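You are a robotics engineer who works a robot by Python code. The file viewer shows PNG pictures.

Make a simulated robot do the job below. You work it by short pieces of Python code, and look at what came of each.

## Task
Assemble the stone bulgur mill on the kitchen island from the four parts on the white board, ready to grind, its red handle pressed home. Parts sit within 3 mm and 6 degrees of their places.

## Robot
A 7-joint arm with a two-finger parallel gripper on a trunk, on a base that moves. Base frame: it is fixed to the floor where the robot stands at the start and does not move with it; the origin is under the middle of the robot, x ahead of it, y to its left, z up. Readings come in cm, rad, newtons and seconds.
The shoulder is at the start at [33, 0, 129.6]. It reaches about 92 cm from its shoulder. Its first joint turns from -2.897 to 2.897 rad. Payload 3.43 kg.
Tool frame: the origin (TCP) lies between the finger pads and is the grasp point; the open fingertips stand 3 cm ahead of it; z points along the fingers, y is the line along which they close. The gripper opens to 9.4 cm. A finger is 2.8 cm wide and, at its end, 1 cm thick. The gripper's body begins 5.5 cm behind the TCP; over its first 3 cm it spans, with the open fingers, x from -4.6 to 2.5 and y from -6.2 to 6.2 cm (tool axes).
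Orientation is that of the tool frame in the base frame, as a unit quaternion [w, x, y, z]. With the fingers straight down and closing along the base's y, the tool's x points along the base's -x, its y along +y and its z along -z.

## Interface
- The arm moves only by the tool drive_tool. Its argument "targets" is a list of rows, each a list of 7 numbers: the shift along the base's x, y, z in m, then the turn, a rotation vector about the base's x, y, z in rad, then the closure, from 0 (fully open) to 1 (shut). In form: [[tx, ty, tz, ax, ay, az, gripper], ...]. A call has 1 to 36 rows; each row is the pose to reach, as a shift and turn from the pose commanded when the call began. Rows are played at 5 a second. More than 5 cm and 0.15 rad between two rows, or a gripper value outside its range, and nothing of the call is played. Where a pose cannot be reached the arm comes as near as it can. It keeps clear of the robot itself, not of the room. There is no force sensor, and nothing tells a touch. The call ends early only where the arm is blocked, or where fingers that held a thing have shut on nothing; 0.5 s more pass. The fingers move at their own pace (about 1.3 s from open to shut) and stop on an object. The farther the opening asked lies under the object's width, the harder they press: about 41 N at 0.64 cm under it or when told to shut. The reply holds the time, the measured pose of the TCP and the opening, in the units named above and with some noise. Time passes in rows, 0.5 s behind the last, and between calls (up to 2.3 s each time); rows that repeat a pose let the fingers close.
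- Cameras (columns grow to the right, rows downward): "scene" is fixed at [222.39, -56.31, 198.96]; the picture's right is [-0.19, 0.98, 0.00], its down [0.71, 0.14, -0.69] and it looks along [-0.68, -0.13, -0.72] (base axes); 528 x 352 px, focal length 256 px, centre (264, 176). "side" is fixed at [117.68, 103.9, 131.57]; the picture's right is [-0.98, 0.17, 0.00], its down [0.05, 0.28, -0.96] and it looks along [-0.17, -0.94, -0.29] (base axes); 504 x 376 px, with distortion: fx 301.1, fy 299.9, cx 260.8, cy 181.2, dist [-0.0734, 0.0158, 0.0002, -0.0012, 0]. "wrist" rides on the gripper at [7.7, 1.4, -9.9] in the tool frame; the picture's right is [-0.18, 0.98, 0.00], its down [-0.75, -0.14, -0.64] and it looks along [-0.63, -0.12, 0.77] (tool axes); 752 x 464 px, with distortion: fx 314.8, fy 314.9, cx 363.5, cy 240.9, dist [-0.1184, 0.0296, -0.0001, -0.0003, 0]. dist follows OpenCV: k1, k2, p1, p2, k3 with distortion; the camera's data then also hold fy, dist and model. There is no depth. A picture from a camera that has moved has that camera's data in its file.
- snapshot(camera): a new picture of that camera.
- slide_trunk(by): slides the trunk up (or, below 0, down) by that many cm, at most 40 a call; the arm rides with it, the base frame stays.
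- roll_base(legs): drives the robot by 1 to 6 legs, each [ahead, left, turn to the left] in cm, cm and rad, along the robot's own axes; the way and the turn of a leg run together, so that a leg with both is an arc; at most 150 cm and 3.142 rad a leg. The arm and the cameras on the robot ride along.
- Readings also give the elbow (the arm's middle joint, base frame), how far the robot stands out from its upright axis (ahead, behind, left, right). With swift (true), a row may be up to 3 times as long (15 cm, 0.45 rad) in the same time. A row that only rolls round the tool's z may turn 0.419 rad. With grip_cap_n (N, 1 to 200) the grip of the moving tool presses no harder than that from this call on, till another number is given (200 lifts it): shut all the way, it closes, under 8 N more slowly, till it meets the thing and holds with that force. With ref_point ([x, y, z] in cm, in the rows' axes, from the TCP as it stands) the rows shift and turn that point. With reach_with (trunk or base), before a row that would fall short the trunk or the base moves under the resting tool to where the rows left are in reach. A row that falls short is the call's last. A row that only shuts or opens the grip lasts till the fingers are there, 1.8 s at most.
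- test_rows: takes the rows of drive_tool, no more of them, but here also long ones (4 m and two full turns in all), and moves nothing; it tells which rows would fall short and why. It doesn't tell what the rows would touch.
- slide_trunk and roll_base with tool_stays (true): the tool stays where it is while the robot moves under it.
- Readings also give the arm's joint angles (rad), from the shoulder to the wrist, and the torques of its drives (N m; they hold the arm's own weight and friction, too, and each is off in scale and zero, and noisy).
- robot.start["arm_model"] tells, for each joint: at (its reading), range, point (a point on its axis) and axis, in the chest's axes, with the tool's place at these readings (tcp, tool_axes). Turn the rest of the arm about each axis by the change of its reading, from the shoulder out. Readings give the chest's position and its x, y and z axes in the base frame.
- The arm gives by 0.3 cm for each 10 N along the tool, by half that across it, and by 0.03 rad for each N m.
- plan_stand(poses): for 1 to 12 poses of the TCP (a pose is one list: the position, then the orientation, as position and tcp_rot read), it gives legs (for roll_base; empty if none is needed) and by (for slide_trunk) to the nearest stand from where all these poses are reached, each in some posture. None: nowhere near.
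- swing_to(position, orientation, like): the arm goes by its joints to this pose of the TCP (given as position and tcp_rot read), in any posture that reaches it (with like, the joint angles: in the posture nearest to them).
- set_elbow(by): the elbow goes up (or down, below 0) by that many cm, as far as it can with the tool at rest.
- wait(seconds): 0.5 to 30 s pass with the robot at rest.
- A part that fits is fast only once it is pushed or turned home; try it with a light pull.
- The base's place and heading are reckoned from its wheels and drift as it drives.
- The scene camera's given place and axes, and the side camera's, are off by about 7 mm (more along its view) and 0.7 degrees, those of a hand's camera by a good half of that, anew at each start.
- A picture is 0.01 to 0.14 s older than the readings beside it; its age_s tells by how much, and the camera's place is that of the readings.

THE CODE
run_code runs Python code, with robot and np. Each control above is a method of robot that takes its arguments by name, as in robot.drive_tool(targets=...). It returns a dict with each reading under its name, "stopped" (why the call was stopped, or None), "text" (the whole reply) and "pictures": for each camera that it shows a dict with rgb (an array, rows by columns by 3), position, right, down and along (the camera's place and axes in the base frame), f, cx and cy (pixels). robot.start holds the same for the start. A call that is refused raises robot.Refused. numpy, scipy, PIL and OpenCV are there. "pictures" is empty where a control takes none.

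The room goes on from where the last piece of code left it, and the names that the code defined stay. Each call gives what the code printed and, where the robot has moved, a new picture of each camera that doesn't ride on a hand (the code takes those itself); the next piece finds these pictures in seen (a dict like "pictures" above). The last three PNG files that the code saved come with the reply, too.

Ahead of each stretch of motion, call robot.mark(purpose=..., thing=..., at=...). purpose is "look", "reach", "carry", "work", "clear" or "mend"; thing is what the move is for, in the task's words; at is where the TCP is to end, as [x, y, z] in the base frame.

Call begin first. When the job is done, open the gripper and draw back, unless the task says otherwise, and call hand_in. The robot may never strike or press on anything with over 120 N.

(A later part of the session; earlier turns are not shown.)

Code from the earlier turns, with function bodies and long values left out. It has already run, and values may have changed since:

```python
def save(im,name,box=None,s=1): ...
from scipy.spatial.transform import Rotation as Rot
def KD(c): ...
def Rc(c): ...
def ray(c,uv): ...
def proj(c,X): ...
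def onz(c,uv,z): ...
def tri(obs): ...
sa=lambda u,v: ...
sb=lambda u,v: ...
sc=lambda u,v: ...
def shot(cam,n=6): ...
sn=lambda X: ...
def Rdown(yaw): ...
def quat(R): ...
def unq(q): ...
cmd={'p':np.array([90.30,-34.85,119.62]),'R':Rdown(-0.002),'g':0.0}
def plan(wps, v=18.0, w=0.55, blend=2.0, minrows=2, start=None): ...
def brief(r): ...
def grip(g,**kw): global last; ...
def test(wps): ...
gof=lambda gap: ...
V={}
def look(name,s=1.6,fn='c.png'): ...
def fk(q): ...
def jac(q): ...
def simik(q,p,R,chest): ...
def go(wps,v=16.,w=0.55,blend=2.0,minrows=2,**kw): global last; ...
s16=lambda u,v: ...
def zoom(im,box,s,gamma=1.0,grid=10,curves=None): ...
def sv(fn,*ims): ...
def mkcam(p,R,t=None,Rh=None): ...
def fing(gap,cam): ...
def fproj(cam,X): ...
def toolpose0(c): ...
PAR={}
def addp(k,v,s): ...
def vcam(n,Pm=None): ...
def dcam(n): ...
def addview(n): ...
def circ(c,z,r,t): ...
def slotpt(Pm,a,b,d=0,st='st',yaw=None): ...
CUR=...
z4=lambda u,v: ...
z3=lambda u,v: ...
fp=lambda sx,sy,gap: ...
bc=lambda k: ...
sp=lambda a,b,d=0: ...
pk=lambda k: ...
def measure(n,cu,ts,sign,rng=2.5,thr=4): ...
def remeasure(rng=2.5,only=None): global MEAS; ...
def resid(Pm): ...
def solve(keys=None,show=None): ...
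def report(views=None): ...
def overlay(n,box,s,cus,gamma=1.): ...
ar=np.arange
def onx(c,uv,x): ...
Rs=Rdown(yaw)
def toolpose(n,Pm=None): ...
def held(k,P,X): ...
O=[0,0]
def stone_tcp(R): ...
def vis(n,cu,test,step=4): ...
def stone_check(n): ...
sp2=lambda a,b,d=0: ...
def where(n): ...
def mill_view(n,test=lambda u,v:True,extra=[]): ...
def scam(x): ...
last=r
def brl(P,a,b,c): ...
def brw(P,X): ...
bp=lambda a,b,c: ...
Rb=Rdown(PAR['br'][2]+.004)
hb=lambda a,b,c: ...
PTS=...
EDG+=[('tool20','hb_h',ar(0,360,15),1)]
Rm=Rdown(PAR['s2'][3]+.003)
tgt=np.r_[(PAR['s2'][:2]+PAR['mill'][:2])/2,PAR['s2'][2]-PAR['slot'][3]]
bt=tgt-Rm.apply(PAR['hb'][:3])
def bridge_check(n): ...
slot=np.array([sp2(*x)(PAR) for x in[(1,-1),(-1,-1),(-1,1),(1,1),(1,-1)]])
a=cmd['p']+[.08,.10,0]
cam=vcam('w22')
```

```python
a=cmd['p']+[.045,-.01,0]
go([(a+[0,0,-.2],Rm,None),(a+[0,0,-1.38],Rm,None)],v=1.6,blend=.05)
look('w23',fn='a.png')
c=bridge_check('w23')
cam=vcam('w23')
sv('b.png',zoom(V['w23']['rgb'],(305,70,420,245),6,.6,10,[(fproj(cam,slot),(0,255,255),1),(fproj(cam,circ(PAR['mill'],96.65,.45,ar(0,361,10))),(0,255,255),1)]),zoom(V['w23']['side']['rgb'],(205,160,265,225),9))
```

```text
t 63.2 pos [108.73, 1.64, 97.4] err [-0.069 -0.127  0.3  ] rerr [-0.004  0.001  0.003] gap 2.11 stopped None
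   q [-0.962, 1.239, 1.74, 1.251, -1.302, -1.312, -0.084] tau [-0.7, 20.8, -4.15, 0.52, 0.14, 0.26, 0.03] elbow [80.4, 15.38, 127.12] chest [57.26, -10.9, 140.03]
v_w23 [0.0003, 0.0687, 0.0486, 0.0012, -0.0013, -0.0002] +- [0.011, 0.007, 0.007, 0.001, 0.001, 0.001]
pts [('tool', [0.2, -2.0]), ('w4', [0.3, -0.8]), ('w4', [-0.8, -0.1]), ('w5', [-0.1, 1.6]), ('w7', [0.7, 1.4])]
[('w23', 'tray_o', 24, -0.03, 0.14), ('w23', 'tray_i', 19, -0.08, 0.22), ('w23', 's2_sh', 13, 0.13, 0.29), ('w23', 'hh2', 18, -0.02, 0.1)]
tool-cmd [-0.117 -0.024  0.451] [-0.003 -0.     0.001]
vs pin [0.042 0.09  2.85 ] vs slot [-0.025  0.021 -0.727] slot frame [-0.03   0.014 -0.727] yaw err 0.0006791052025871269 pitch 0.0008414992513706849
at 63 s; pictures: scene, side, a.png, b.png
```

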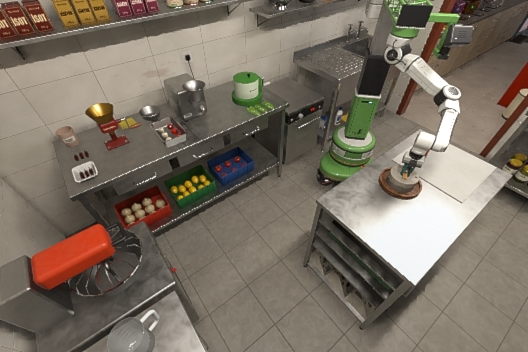

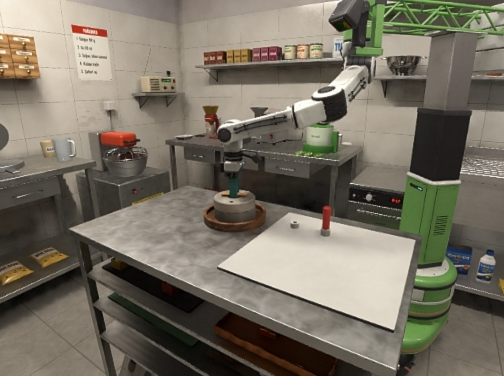

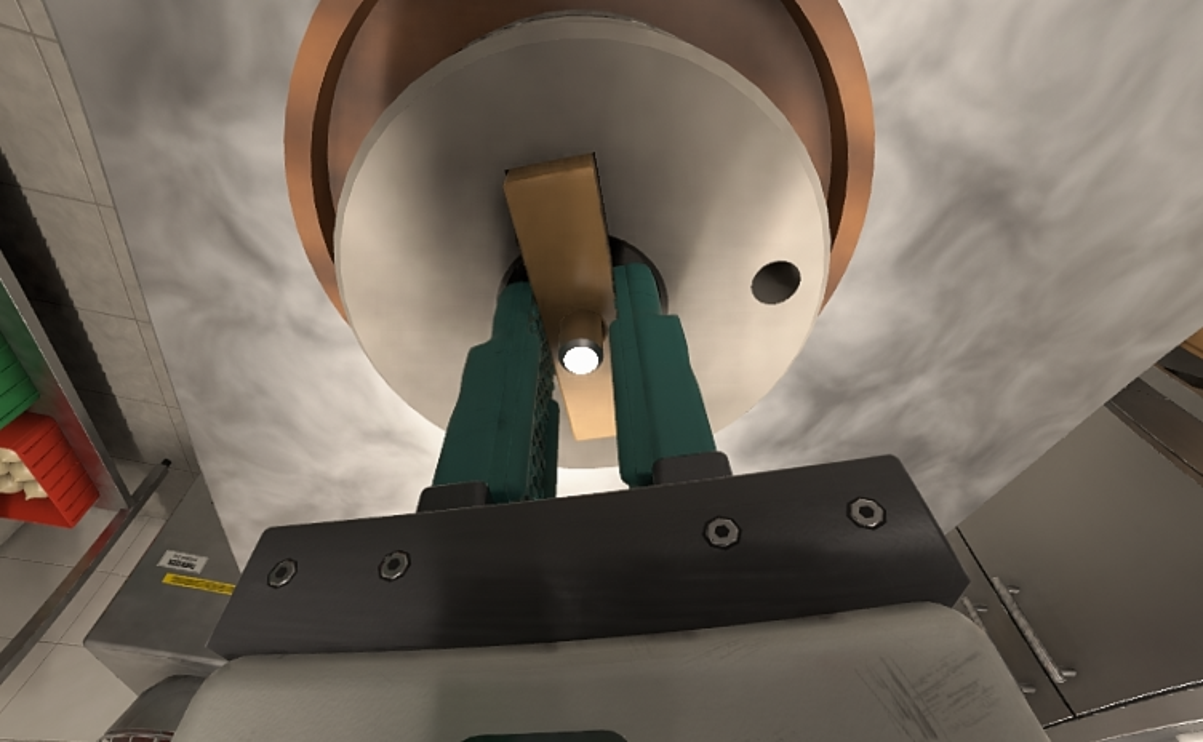

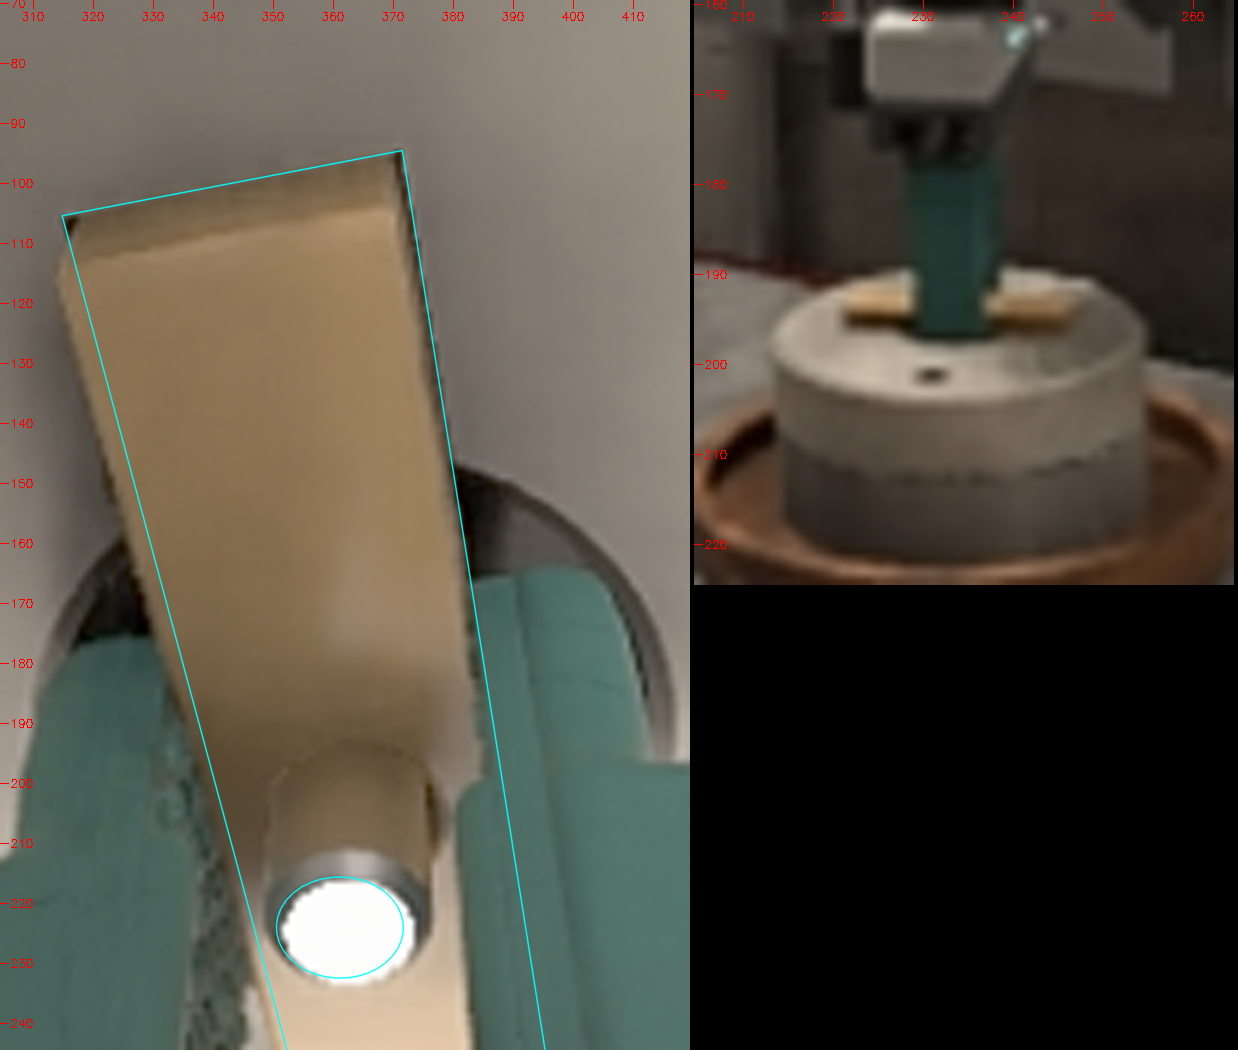

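```python
robot.mark(purpose='clear',thing='wooden bridge of the mill',at=[108.8,1.7,101.5])
g=gof(5.0)
r=robot.drive_tool(targets=[[0,0,.002,0,0,0,g],[0,0,.003,0,0,0,g],[0,0,.003,0,0,0,g]]);cmd['p']=cmd['p']+[0,0,.3];cmd['g']=g;last=r;brief(r)
H=np.array([81.1,21.3,0])
robot.mark(purpose='reach',thing='red handle',at=[81.1,21.3,94.6])
a=cmd['p'].copy()
go([(a+[0,0,5.6],Rm,None),(H+[.8,-.6,102.8],Rs,None),(H+[0,0,100.3],Rs,None)],v=16,blend=1.1)
look('w24',fn='a.png')
sv('b.png',zoom(V['w24']['rgb'],(310,70,430,230),6),zoom(V['w24']['side']['rgb'],(305,180,350,245),12))
sv('c.png',zoom(V['w24']['side']['rgb'],(195,165,280,240),9))
```

```text
t 64.0 pos [108.75, 1.67, 97.35] err [-0.049 -0.097 -0.05 ] rerr [-0.004  0.003  0.003] gap 5.05 stopped None
   q [-0.96, 1.237, 1.74, 1.251, -1.3, -1.314, -0.084] tau [0.04, 23.28, -7.11, 2.4, -1.02, 0.11, 0.02] elbow [80.4, 15.38, 127.12] chest [57.29, -10.88, 140.0]
t 67.6 pos [80.89, 21.13, 100.29] err [-0.21 -0.17 -0.01] rerr [-0.004  0.003 -0.001] gap 5.05 stopped None
   q [-1.868, 1.384, 1.939, 1.806, -1.295, -1.265, 0.257] tau [-0.46, 20.03, -6.59, 2.86, -0.81, 0.09, -0.09] elbow [49.94, 24.84, 131.67] chest [57.28, -10.88, 140.01]
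at 68 s; pictures: scene, side, a.png, b.png, c.png
```

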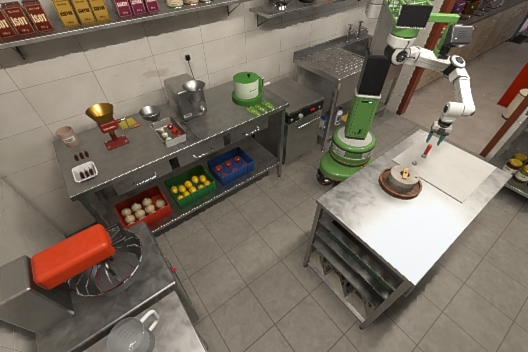

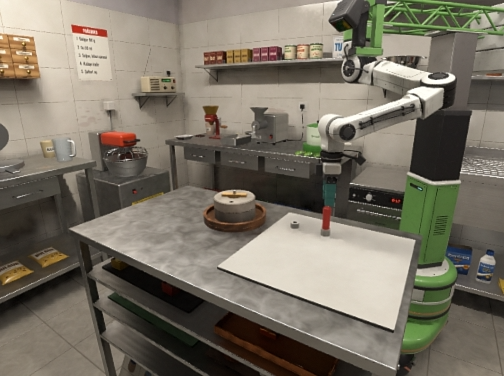

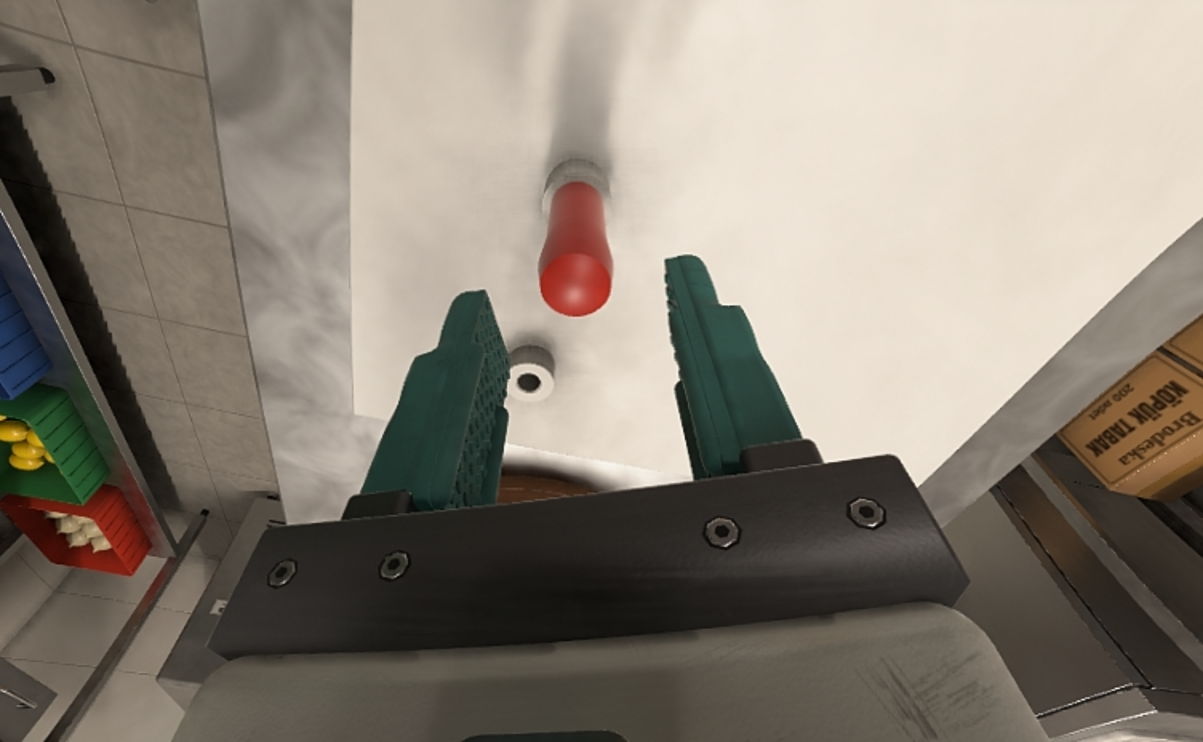

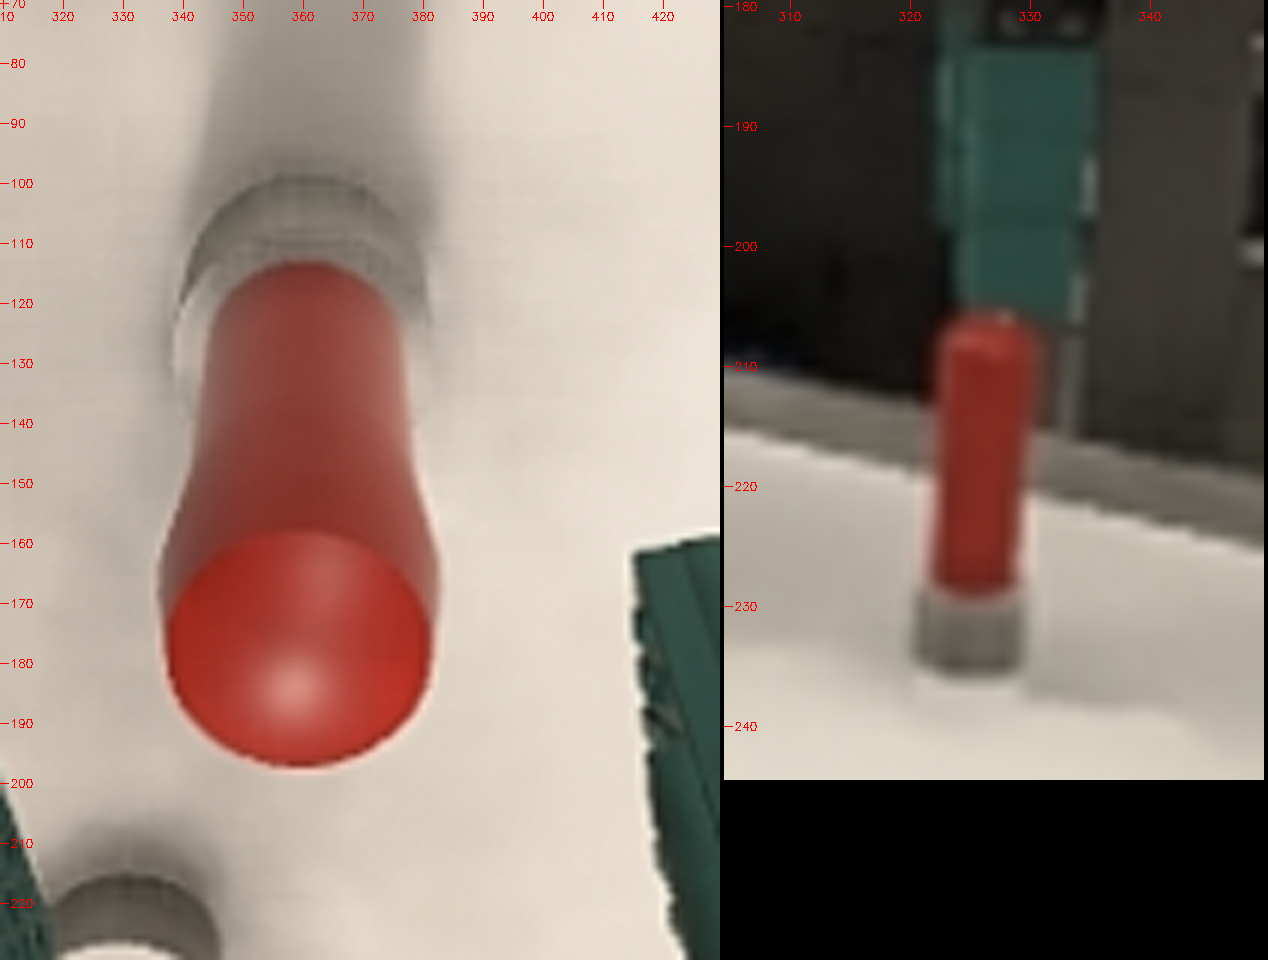

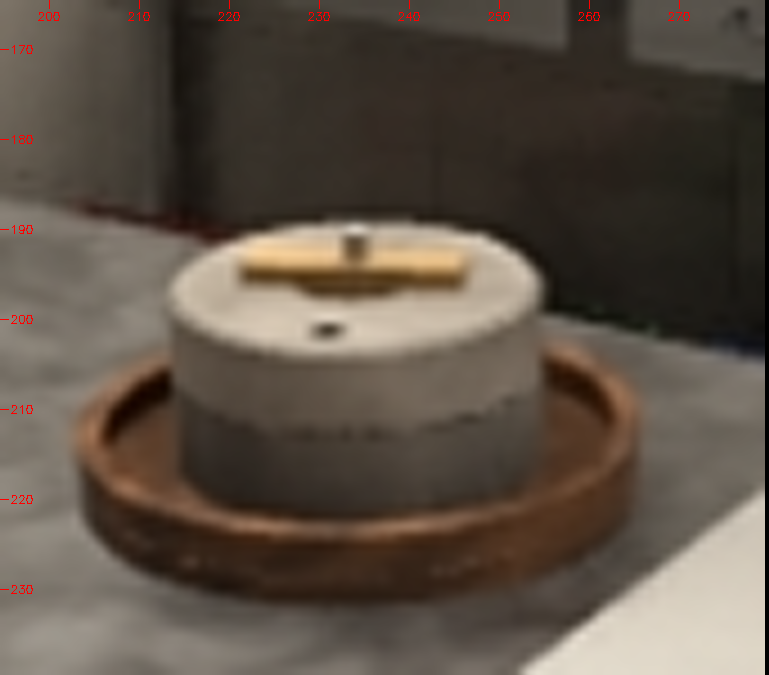

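```python
addview('w24')
addp('hd',[81.1,21.3],1);addp('hdS',[2.3,1.56,1.15,9.4,1.15,2.3],np.array([.2,.2,.2,.3,.2,.2]))
CUR.update(hc_b=lambda P,t:circ(P['hd'],P['zb'][0],P['hdS'][1],t),hc_t=lambda P,t:circ(P['hd'],P['zb'][0]+P['hdS'][0],P['hdS'][1],t),
 hd_b=lambda P,t:circ(P['hd'],P['zb'][0]+P['hdS'][5],P['hdS'][2],t),hd_t=lambda P,t:circ(P['hd'],P['zb'][0]+P['hdS'][3],P['hdS'][4],t))
c24=dcam('w24');PAR['hd'][:]=onz(c24,(359.5,178),PAR['zb'][0]+9.4)[:2];print(PAR['hd'],onz(c24,(360,129),PAR['zb'][0]+2.3))
EDG+=[('w24','hc_b',ar(110,230,10),0),('w24','hc_t',ar(200,260,10),-1),('w24','hd_b',ar(100,230,10),1),('w24','hd_t',ar(-90,70,10),1),('w24','hd_t',ar(120,210,10),-1),('w24','col_i',ar(0,360,20),1),('w24','col_o',ar(90,200,12),-1)]
ks=['v_w24','hd','hdS']
for it in range(3): remeasure(3 if it<2 else 1.5,only=['w24']);solve(ks,ks if it==2 else None)
report(['w24']);p,R=where('w24');print(R.inv().apply(np.r_[PAR['hd'],95]-p))
sv('a.png',overlay('w24',(310,90,400,260),6,['hc_b','hc_t','hd_b','hd_t','col_i']))
cam=vcam('w24')
for v,wd in[(125,32),(140,35.2),(150,38),(158,43.5),(165,46.5),(177,44)]:
    zs=np.linspace(87,97,200);q=fproj(cam,np.c_[np.tile(PAR['hd'],(200,1)),zs]);z=np.interp(v,q[:,1],zs);e=fproj(cam,circ(PAR['hd'],z,1,ar(0,360,2)));print(v,round(z-PAR['zb'][0],2),round(wd/np.ptp(e[:,0]),3))
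```

```text
[80.867 20.908] [80.822 20.875 88.162]
v_w24 [0.0758, 0.0479, 0.0594, 0.0008, -0.0018, 0.0009] +- [0.033, 0.029, 0.041, 0.001, 0.001, 0.001]
hd [81.0153, 20.9132] +- [0.03, 0.023]
hdS [2.2376, 1.5747, 1.197, 9.3977, 1.1831, 2.2445] +- [0.102, 0.018, 0.027, 0.053, 0.007, 0.106]
pts [('tool', [0.2, -2.0]), ('w4', [0.3, -0.8]), ('w4', [-0.8, -0.1]), ('w5', [-0.1, 1.6]), ('w7', [0.7, 1.4])]
[('w24', 'hc_b', 12, 0.02, 0.09), ('w24', 'hc_t', 6, -0.04, 0.18), ('w24', 'hd_b', 13, 0.0, 0.13), ('w24', 'hd_t', 16, -0.01, 0.12), ('w24', 'hd_t', 5, 0.03, 0.08), ('w24', 'col_i', 18, 0.65, 0.41), ('w24', 'col_o', 10, 0.02, 0.16)]
tool-cmd [-0.186 -0.079  0.101] [-0.003 -0.    -0.001]
[-0.174 -0.252  5.402]
125 1.29 1.183
140 4.13 1.173
150 5.74 1.189
158 6.88 1.298
165 7.8 1.334
177 9.21 1.184
at 68 s; pictures: a.png
```

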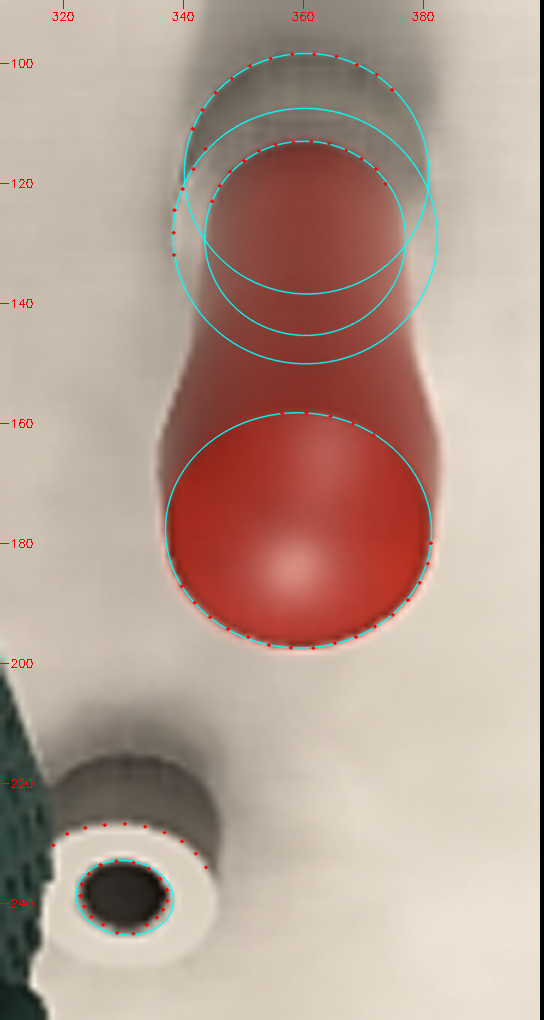

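```python
EDG[:]=[e for e in EDG if not(e[0]=='w24' and e[1]=='col_i')]+[('w24','col_i',ar(90,220,20),1)]
for it in range(2): remeasure(1.5,only=['w24']);solve(ks,ks if it==1 else None)
p,R=where('w24')
hg=np.r_[PAR['hd']+[.12,.05],93.3]
go([(hg+[0,0,5.8],Rs,None),(hg,Rs,None)],v=7,blend=.4)
grip(1.0)
look('w25',fn='a.png')
sv('b.png',zoom(V['w25']['rgb'],(310,100,430,300),5),zoom(V['w25']['side']['rgb'],(305,180,350,245),12))
```

```text
v_w24 [0.0822, 0.0421, 0.0334, 0.001, -0.0015, 0.0009] +- [0.033, 0.029, 0.042, 0.001, 0.001, 0.001]
hd [81.0084, 20.9147] +- [0.03, 0.024]
hdS [2.2391, 1.5735, 1.1958, 9.3944, 1.1812, 2.2474] +- [0.102, 0.018, 0.027, 0.053, 0.007, 0.106]
tool-cmd [-0.179 -0.085  0.075] [-0.003  0.    -0.001]
t 69.5 pos [81.02, 20.98, 93.39] err [-0.108  0.015  0.09 ] rerr [-0.004  0.003 -0.001] gap 5.05 stopped None
   q [-1.838, 1.283, 2.026, 1.689, -1.206, -1.176, 0.279] tau [0.35, 19.27, -6.12, 2.81, -0.78, 0.08, 0.03] elbow [51.12, 23.67, 127.86] chest [57.05, -10.97, 139.89]
t 70.4 pos [81.05, 21.02, 93.41] err [-0.078  0.055  0.11 ] rerr [-0.004  0.003 -0.001] gap 2.54 stopped None
   q [-1.838, 1.283, 2.025, 1.689, -1.208, -1.176, 0.281] tau [0.06, 20.28, -6.05, 3.05, -0.91, 0.0, -0.02] elbow [51.12, 23.67, 127.86] chest [57.04, -10.97, 139.89]
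at 70 s; pictures: scene, side, a.png, b.png
```

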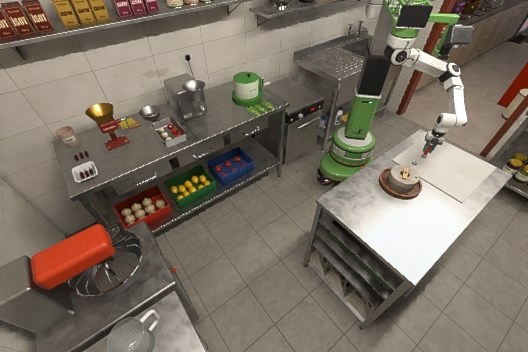

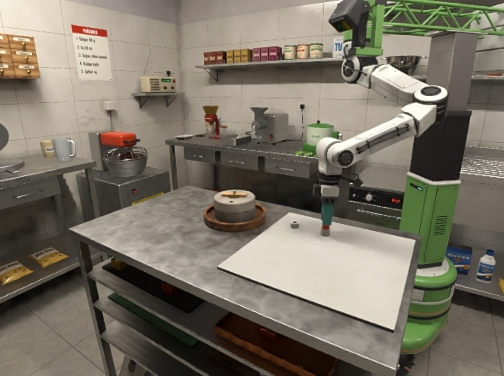

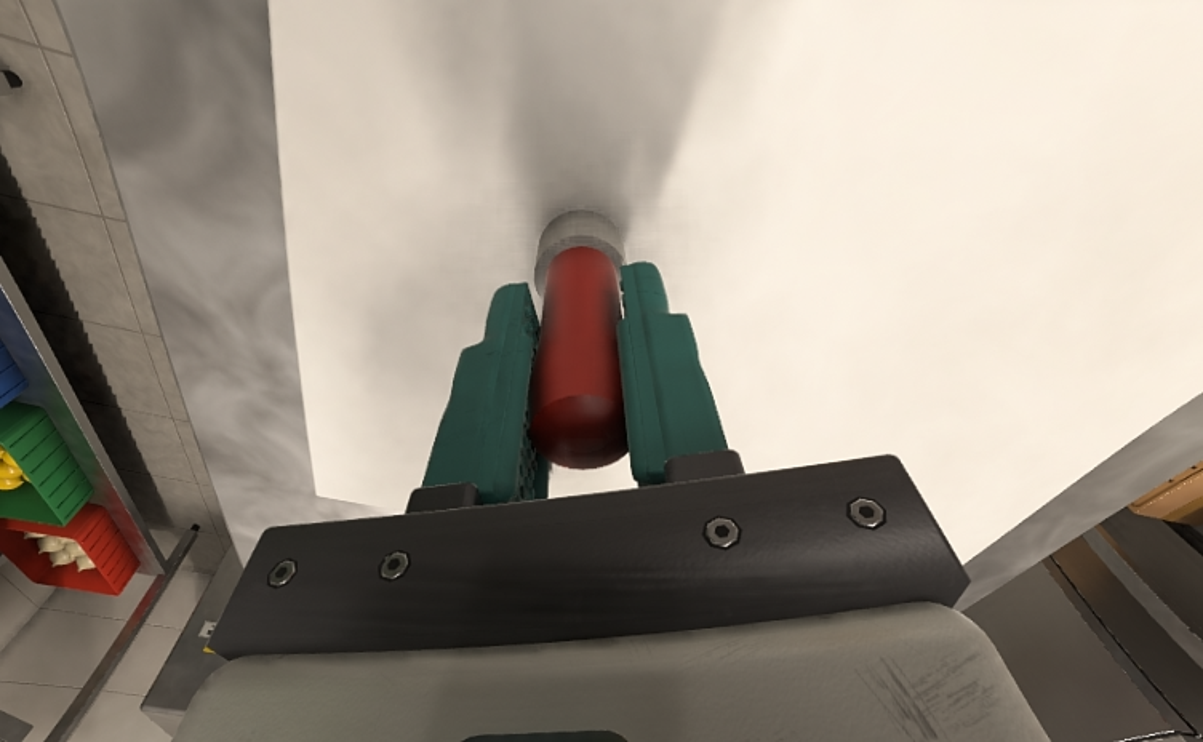

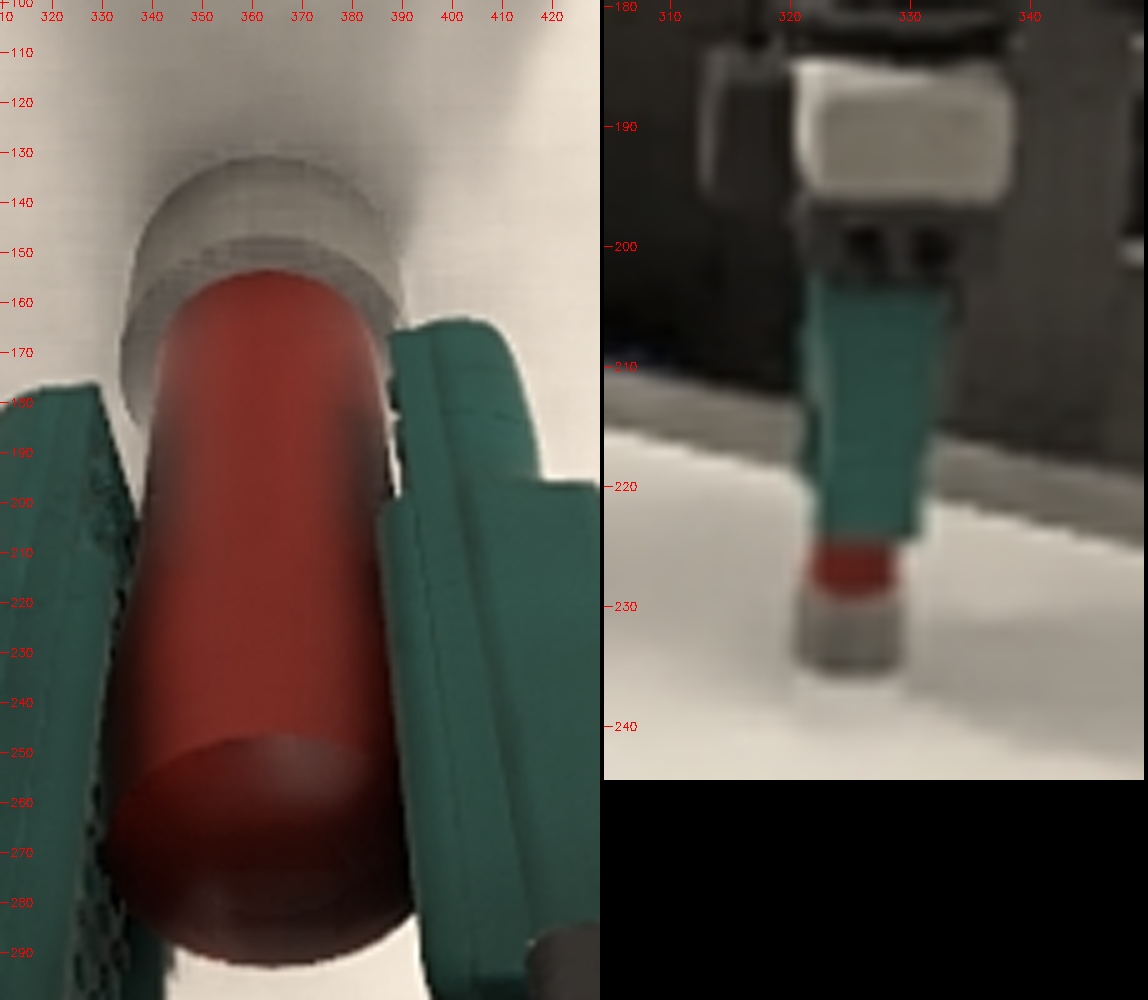

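```python
addview('w25')
EDG+=[('w25','hc_b',ar(120,230,10),0),('w25','hc_t',ar(130,260,10),0)]
PTS+=[('w25',bc('bc1'),s16(315,495),.8)]
for it in range(2): remeasure(2.5,only=['w25']);solve(['v_w25','v_w24','hd','hdS'],['hd','hdS','v_w25'] if it else None)
p,R=where('w25');print(R.inv().apply(np.r_[PAR['hd'],PAR['zb']]-p))
zt=p[2]-PAR['zb'][0]
HH=np.r_[PAR['hh2'],PAR['s2'][2]]
robot.mark(purpose='carry',thing='red handle',at=(HH+[0,0,zt-2.2]).tolist())
a=cmd['p'].copy();b=HH+[.05,.05,zt+1.5]
go([(a+[0,0,5],Rs,None),(np.r_[(a+.55*(b-a))[:2],b[2]+.5],Rs,None),(b,Rs,None),(b+[0,0,-.8],Rs,None)],v=14,blend=.9)
look('w26',fn='a.png')
sv('b.png',zoom(V['w26']['rgb'],(310,100,430,300),5,.7),zoom(V['w26']['side']['rgb'],(205,155,260,220),12))
```

```text
v_w25 [0.0135, -0.021, -0.0102, 0.0, -0.0001, 0.0006] +- [0.026, 0.025, 0.044, 0.001, 0.001, 0.001]
hd [81.0174, 20.9237] +- [0.026, 0.022]
hdS [2.2421, 1.5801, 1.1999, 9.3863, 1.182, 2.2417] +- [0.031, 0.014, 0.027, 0.047, 0.007, 0.104]
tool-cmd [-0.154  0.032  0.123] [-0.004  0.001 -0.001]
[-0.059 -0.03   7.561]
t 74.3 pos [110.27, 7.31, 102.47] err [-0.112 -0.048 -0.054] rerr [-0.004  0.003 -0.001] gap 2.54 stopped None
   q [-1.004, 1.312, 1.679, 1.192, -1.37, -1.377, 0.049] tau [-0.57, 24.74, -6.65, 2.12, -0.86, 0.12, 0.03] elbow [79.43, 17.25, 129.99] chest [57.09, -10.9, 139.87]
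at 74 s; pictures: scene, side, a.png, b.png
```

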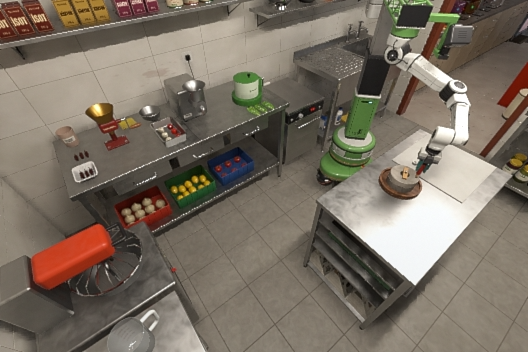

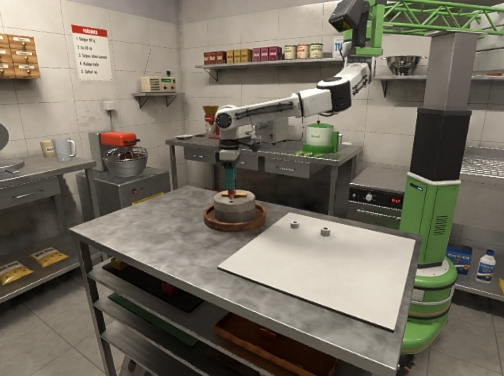

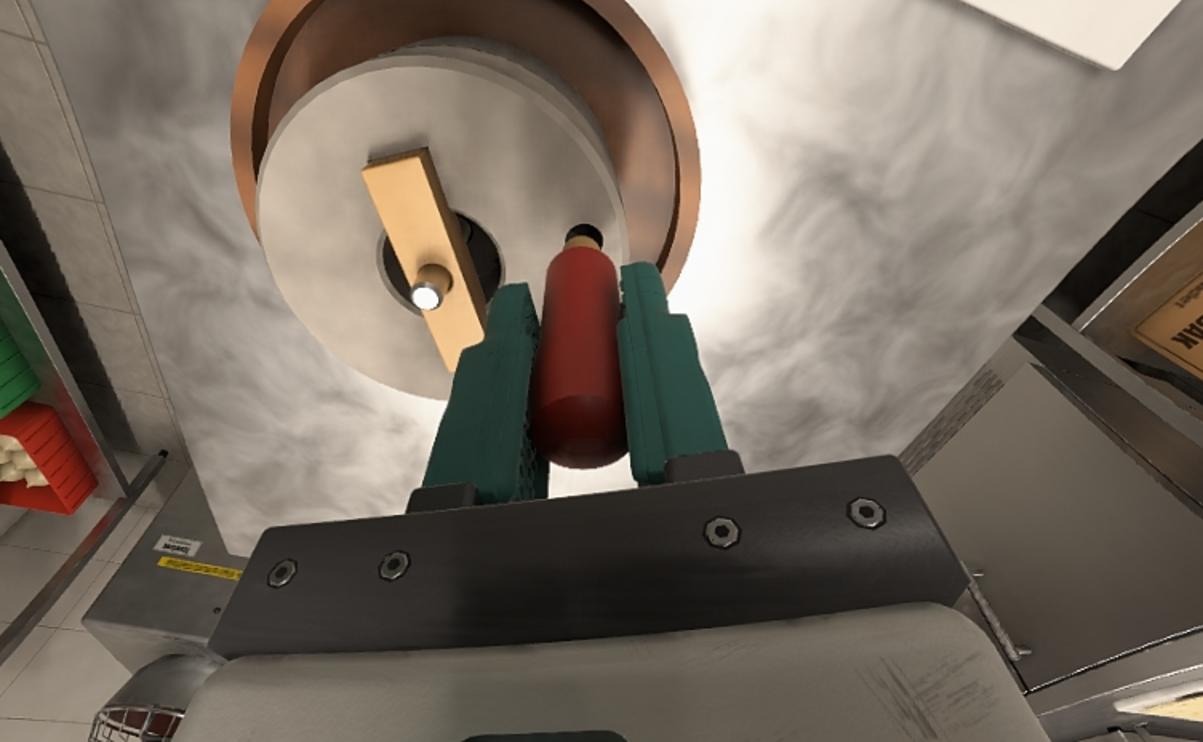

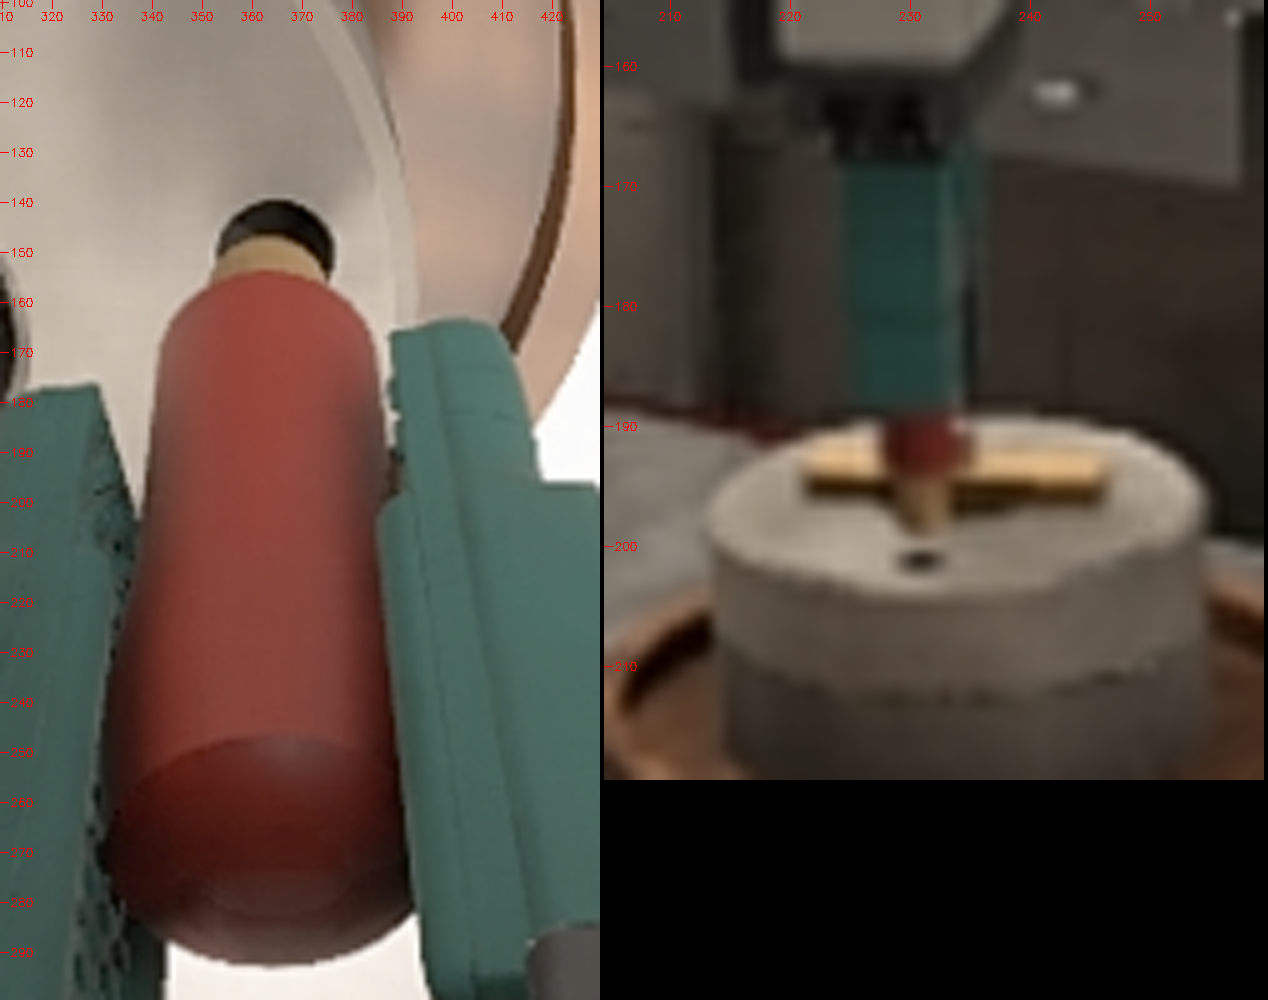

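```python
def hview(n,hole=True):
    addview(n)
    ok=lambda u,v:v>4 and (u<275 or v<160)
    sub=lambda cu,ts:[t for t,q in zip(ts,fproj(vcam(n),CUR[cu](PAR,ts))) if ok(*q)]
    for cu,ts,sg in [('tray_o',np.r_[ar(40,140,5),ar(210,280,5)],1),('tray_i',np.r_[ar(50,135,5),ar(205,260,5)],1),('s2_sh',ar(195,250,6),-1),('s2_sh',ar(280,335,6),0)]+([('hh2',ar(100,250,12),1)] if hole else []):
        ts=sub(cu,ts)
        if len(ts): EDG.append((n,cu,ts,sg))
    for it in range(3): remeasure(3 if it<2 else 1.5,only=[n]);solve(['v_'+n],['v_'+n] if it==2 else None)
    report([n]);return where(n)
p,R=hview('w26')
V['tool26']={'rgb':V['w26']['rgb']}
addp('hp',[-.06,0,zt,0,0,0],np.array([.3,.1,.03,.01,.01,1e-4]));addp('peg',[.68,.15],np.array([.05,.2]))
CUR.update(hp_b=lambda P,t:held('hp',P,circ(O,P['hdS'][5],P['hdS'][2],t)),hp_t=lambda P,t:held('hp',P,circ(O,P['hdS'][3],P['hdS'][4],t)),hp_p=lambda P,t:held('hp',P,circ(O,P['peg'][1],P['peg'][0],t)))
EDG+=[('tool26','hp_b',ar(100,240,10),1),('tool26','hp_t',ar(-70,50,10),1),('tool26','hp_t',ar(130,220,10),-1),('tool26','hp_p',ar(110,230,10),-1)]
for it in range(3): remeasure(3 if it<2 else 1.5,only=['tool26']);solve(['hp','peg','hdS','hd','v_w24','v_w25'],['hp','peg','hdS'] if it==2 else None)
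report(['tool26'])
tip=p+R.apply(PAR['hp'][:3]);ax=R.apply(held('hp',PAR,[0,0,1])[0]-PAR['hp'][:3]);print('tip-hole',tip-HH,'axis',ax)
sv('a.png',overlay('w26',(130,0,450,260),3,['tray_o','tray_i','s2_sh','hh2']),overlay('tool26',(325,130,400,300),5,['hp_b','hp_t','hp_p'],.7))
```

```text
v_w26 [0.0088, -0.0463, 0.1001, -0.0004, -0.0011, -0.0001] +- [0.014, 0.014, 0.012, 0.001, 0.001, 0.001]
pts [('tool', [0.2, -2.0]), ('w4', [0.3, -0.8]), ('w4', [-0.8, -0.1]), ('w5', [-0.1, 1.6]), ('w7', [0.7, 1.4]), ('w25', [1.2, 0.1])]
[('w26', 'tray_o', 20, -0.01, 0.2), ('w26', 'tray_i', 19, -0.09, 0.19), ('w26', 's2_sh', 9, 0.42, 0.42), ('w26', 's2_sh', 6, -0.04, 0.08), ('w26', 'hh2', 13, -0.04, 0.15)]
tool-cmd [-0.157 -0.067  0.127] [-0.005  0.001 -0.002]
hp [-0.0462, -0.0288, 7.5542, 0.0039, 0.0057, -0.0] +- [0.031, 0.012, 0.028, 0.003, 0.006, 0.0]
peg [0.6789, 0.2073] +- [0.028, 0.094]
hdS [2.2433, 1.5785, 1.1876, 9.4021, 1.182, 2.2007] +- [0.031, 0.014, 0.015, 0.041, 0.007, 0.071]
pts [('tool', [0.2, -2.0]), ('w4', [0.3, -0.8]), ('w4', [-0.8, -0.1]), ('w5', [-0.1, 1.6]), ('w7', [0.7, 1.4]), ('w25', [1.2, 0.1])]
[('tool26', 'hp_b', 14, -0.01, 0.19), ('tool26', 'hp_t', 10, -0.01, 0.11), ('tool26', 'hp_p', 12, 0.01, 0.14)]
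tip-hole [-0.076 -0.092  0.834] axis [0.007 0.007 1.   ]
at 74 s; pictures: a.png
```

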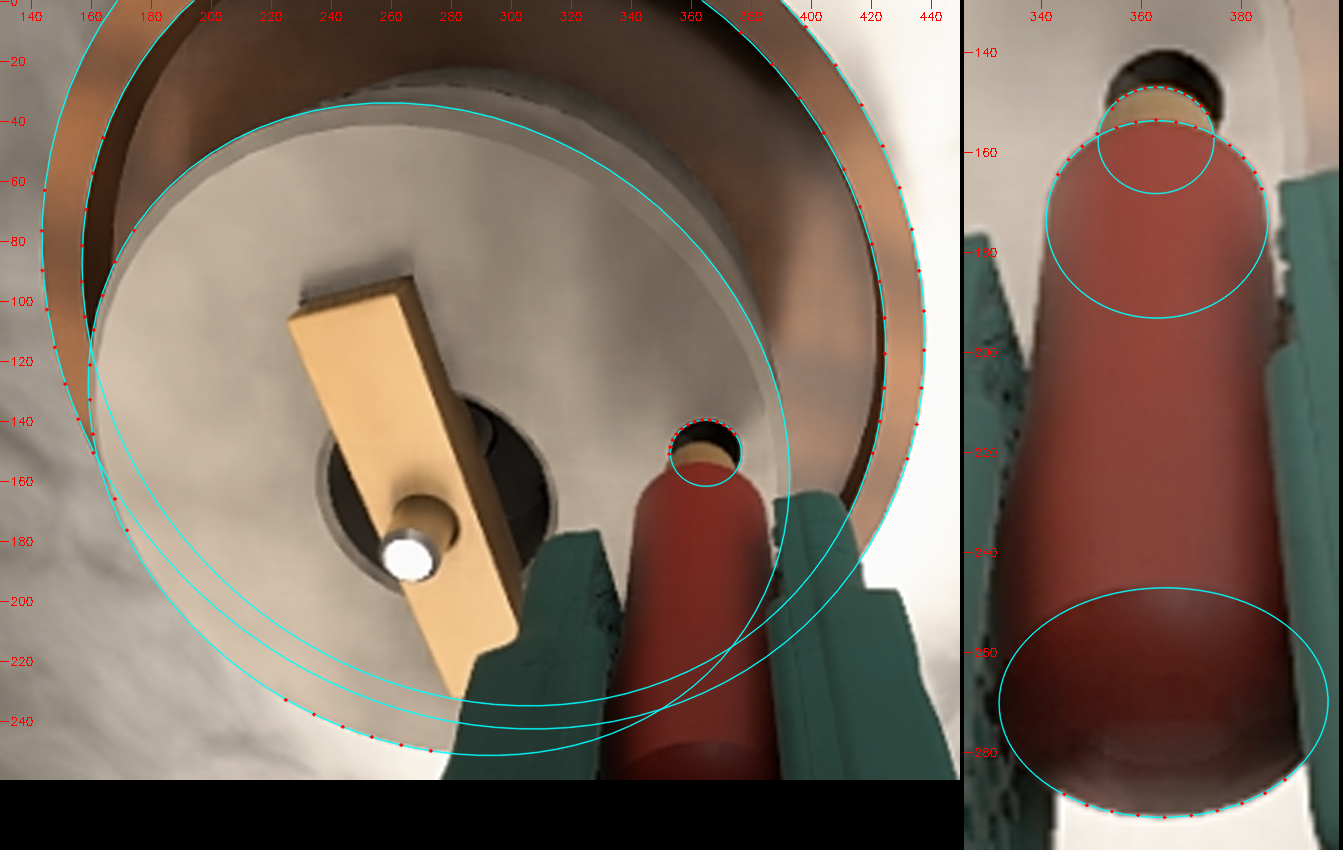

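```python
Rh=Rot.from_rotvec([.005,-.004,0])*Rs
a=cmd['p']+[.04,.04,0]
go([(a+[0,0,-.35],Rh,None),(a+[0,0,-1.55],Rh,None)],v=1.8,blend=.08)
def hcheck(n):
    look(n,fn='a.png');p,R=hview(n,False)
    k='tool_'+n;V[k]={'rgb':V[n]['rgb']};addp('hp'+n,PAR['hp'],np.array([.05,.05,.5,.02,.02,1e-4]))
    CUR['hb'+n]=lambda P,t:held('hp'+n,P,circ(O,P['hdS'][5],P['hdS'][2],t));CUR['ht'+n]=lambda P,t:held('hp'+n,P,circ(O,P['hdS'][3],P['hdS'][4],t))
    EDG.extend([(k,'hb'+n,ar(100,240,10),0),(k,'ht'+n,ar(-70,50,10),1),(k,'ht'+n,ar(130,220,10),-1)])
    for it in range(3): remeasure(3 if it<2 else 1.5,only=[k]);solve(['hp'+n])
    print('slip',PAR['hp'+n]-PAR['hp'])
    tip=p+R.apply(PAR['hp'+n][:3]);ax=R.apply(held('hp'+n,PAR,[0,0,1])[0]-PAR['hp'+n][:3]);print('tip-hole',tip-HH,'axis',ax)
    sv('b.png',zoom(V[n]['rgb'],(310,100,430,310),5,.7),zoom(V[n]['side']['rgb'],(205,155,260,220),12))
hcheck('w27')
```

```text
t 75.8 pos [110.23, 7.2, 101.0] err [-0.192 -0.198  0.026] rerr [ 0.002 -0.003 -0.001] gap 2.54 stopped None
   q [-0.997, 1.292, 1.688, 1.176, -1.346, -1.354, 0.051] tau [-0.48, 24.8, -6.95, 1.94, -0.9, 0.13, 0.07] elbow [79.57, 16.73, 129.34] chest [57.09, -10.9, 139.86]
v_w27 [0.0407, 0.0116, 0.0809, 0.0004, -0.0006, 0.0002] +- [0.018, 0.018, 0.013, 0.001, 0.001, 0.001]
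pts [('tool', [0.2, -2.0]), ('w4', [0.3, -0.8]), ('w4', [-0.8, -0.1]), ('w5', [-0.1, 1.6]), ('w7', [0.7, 1.4]), ('w25', [1.2, 0.1])]
[('w27', 'tray_o', 18, 0.04, 0.17), ('w27', 'tray_i', 19, -0.01, 0.17), ('w27', 's2_sh', 8, 0.25, 0.49), ('w27', 's2_sh', 7, -0.06, 0.11)]
tool-cmd [-0.181 -0.13   0.177] [ 0.003 -0.003 -0.002]
slip [ 0.007 -0.01  -0.014  0.002 -0.001 -0.   ]
tip-hole [-0.012 -0.03  -0.652] axis [-0.001 -0.003  1.   ]
at 76 s; pictures: scene, side, a.png, b.png
```

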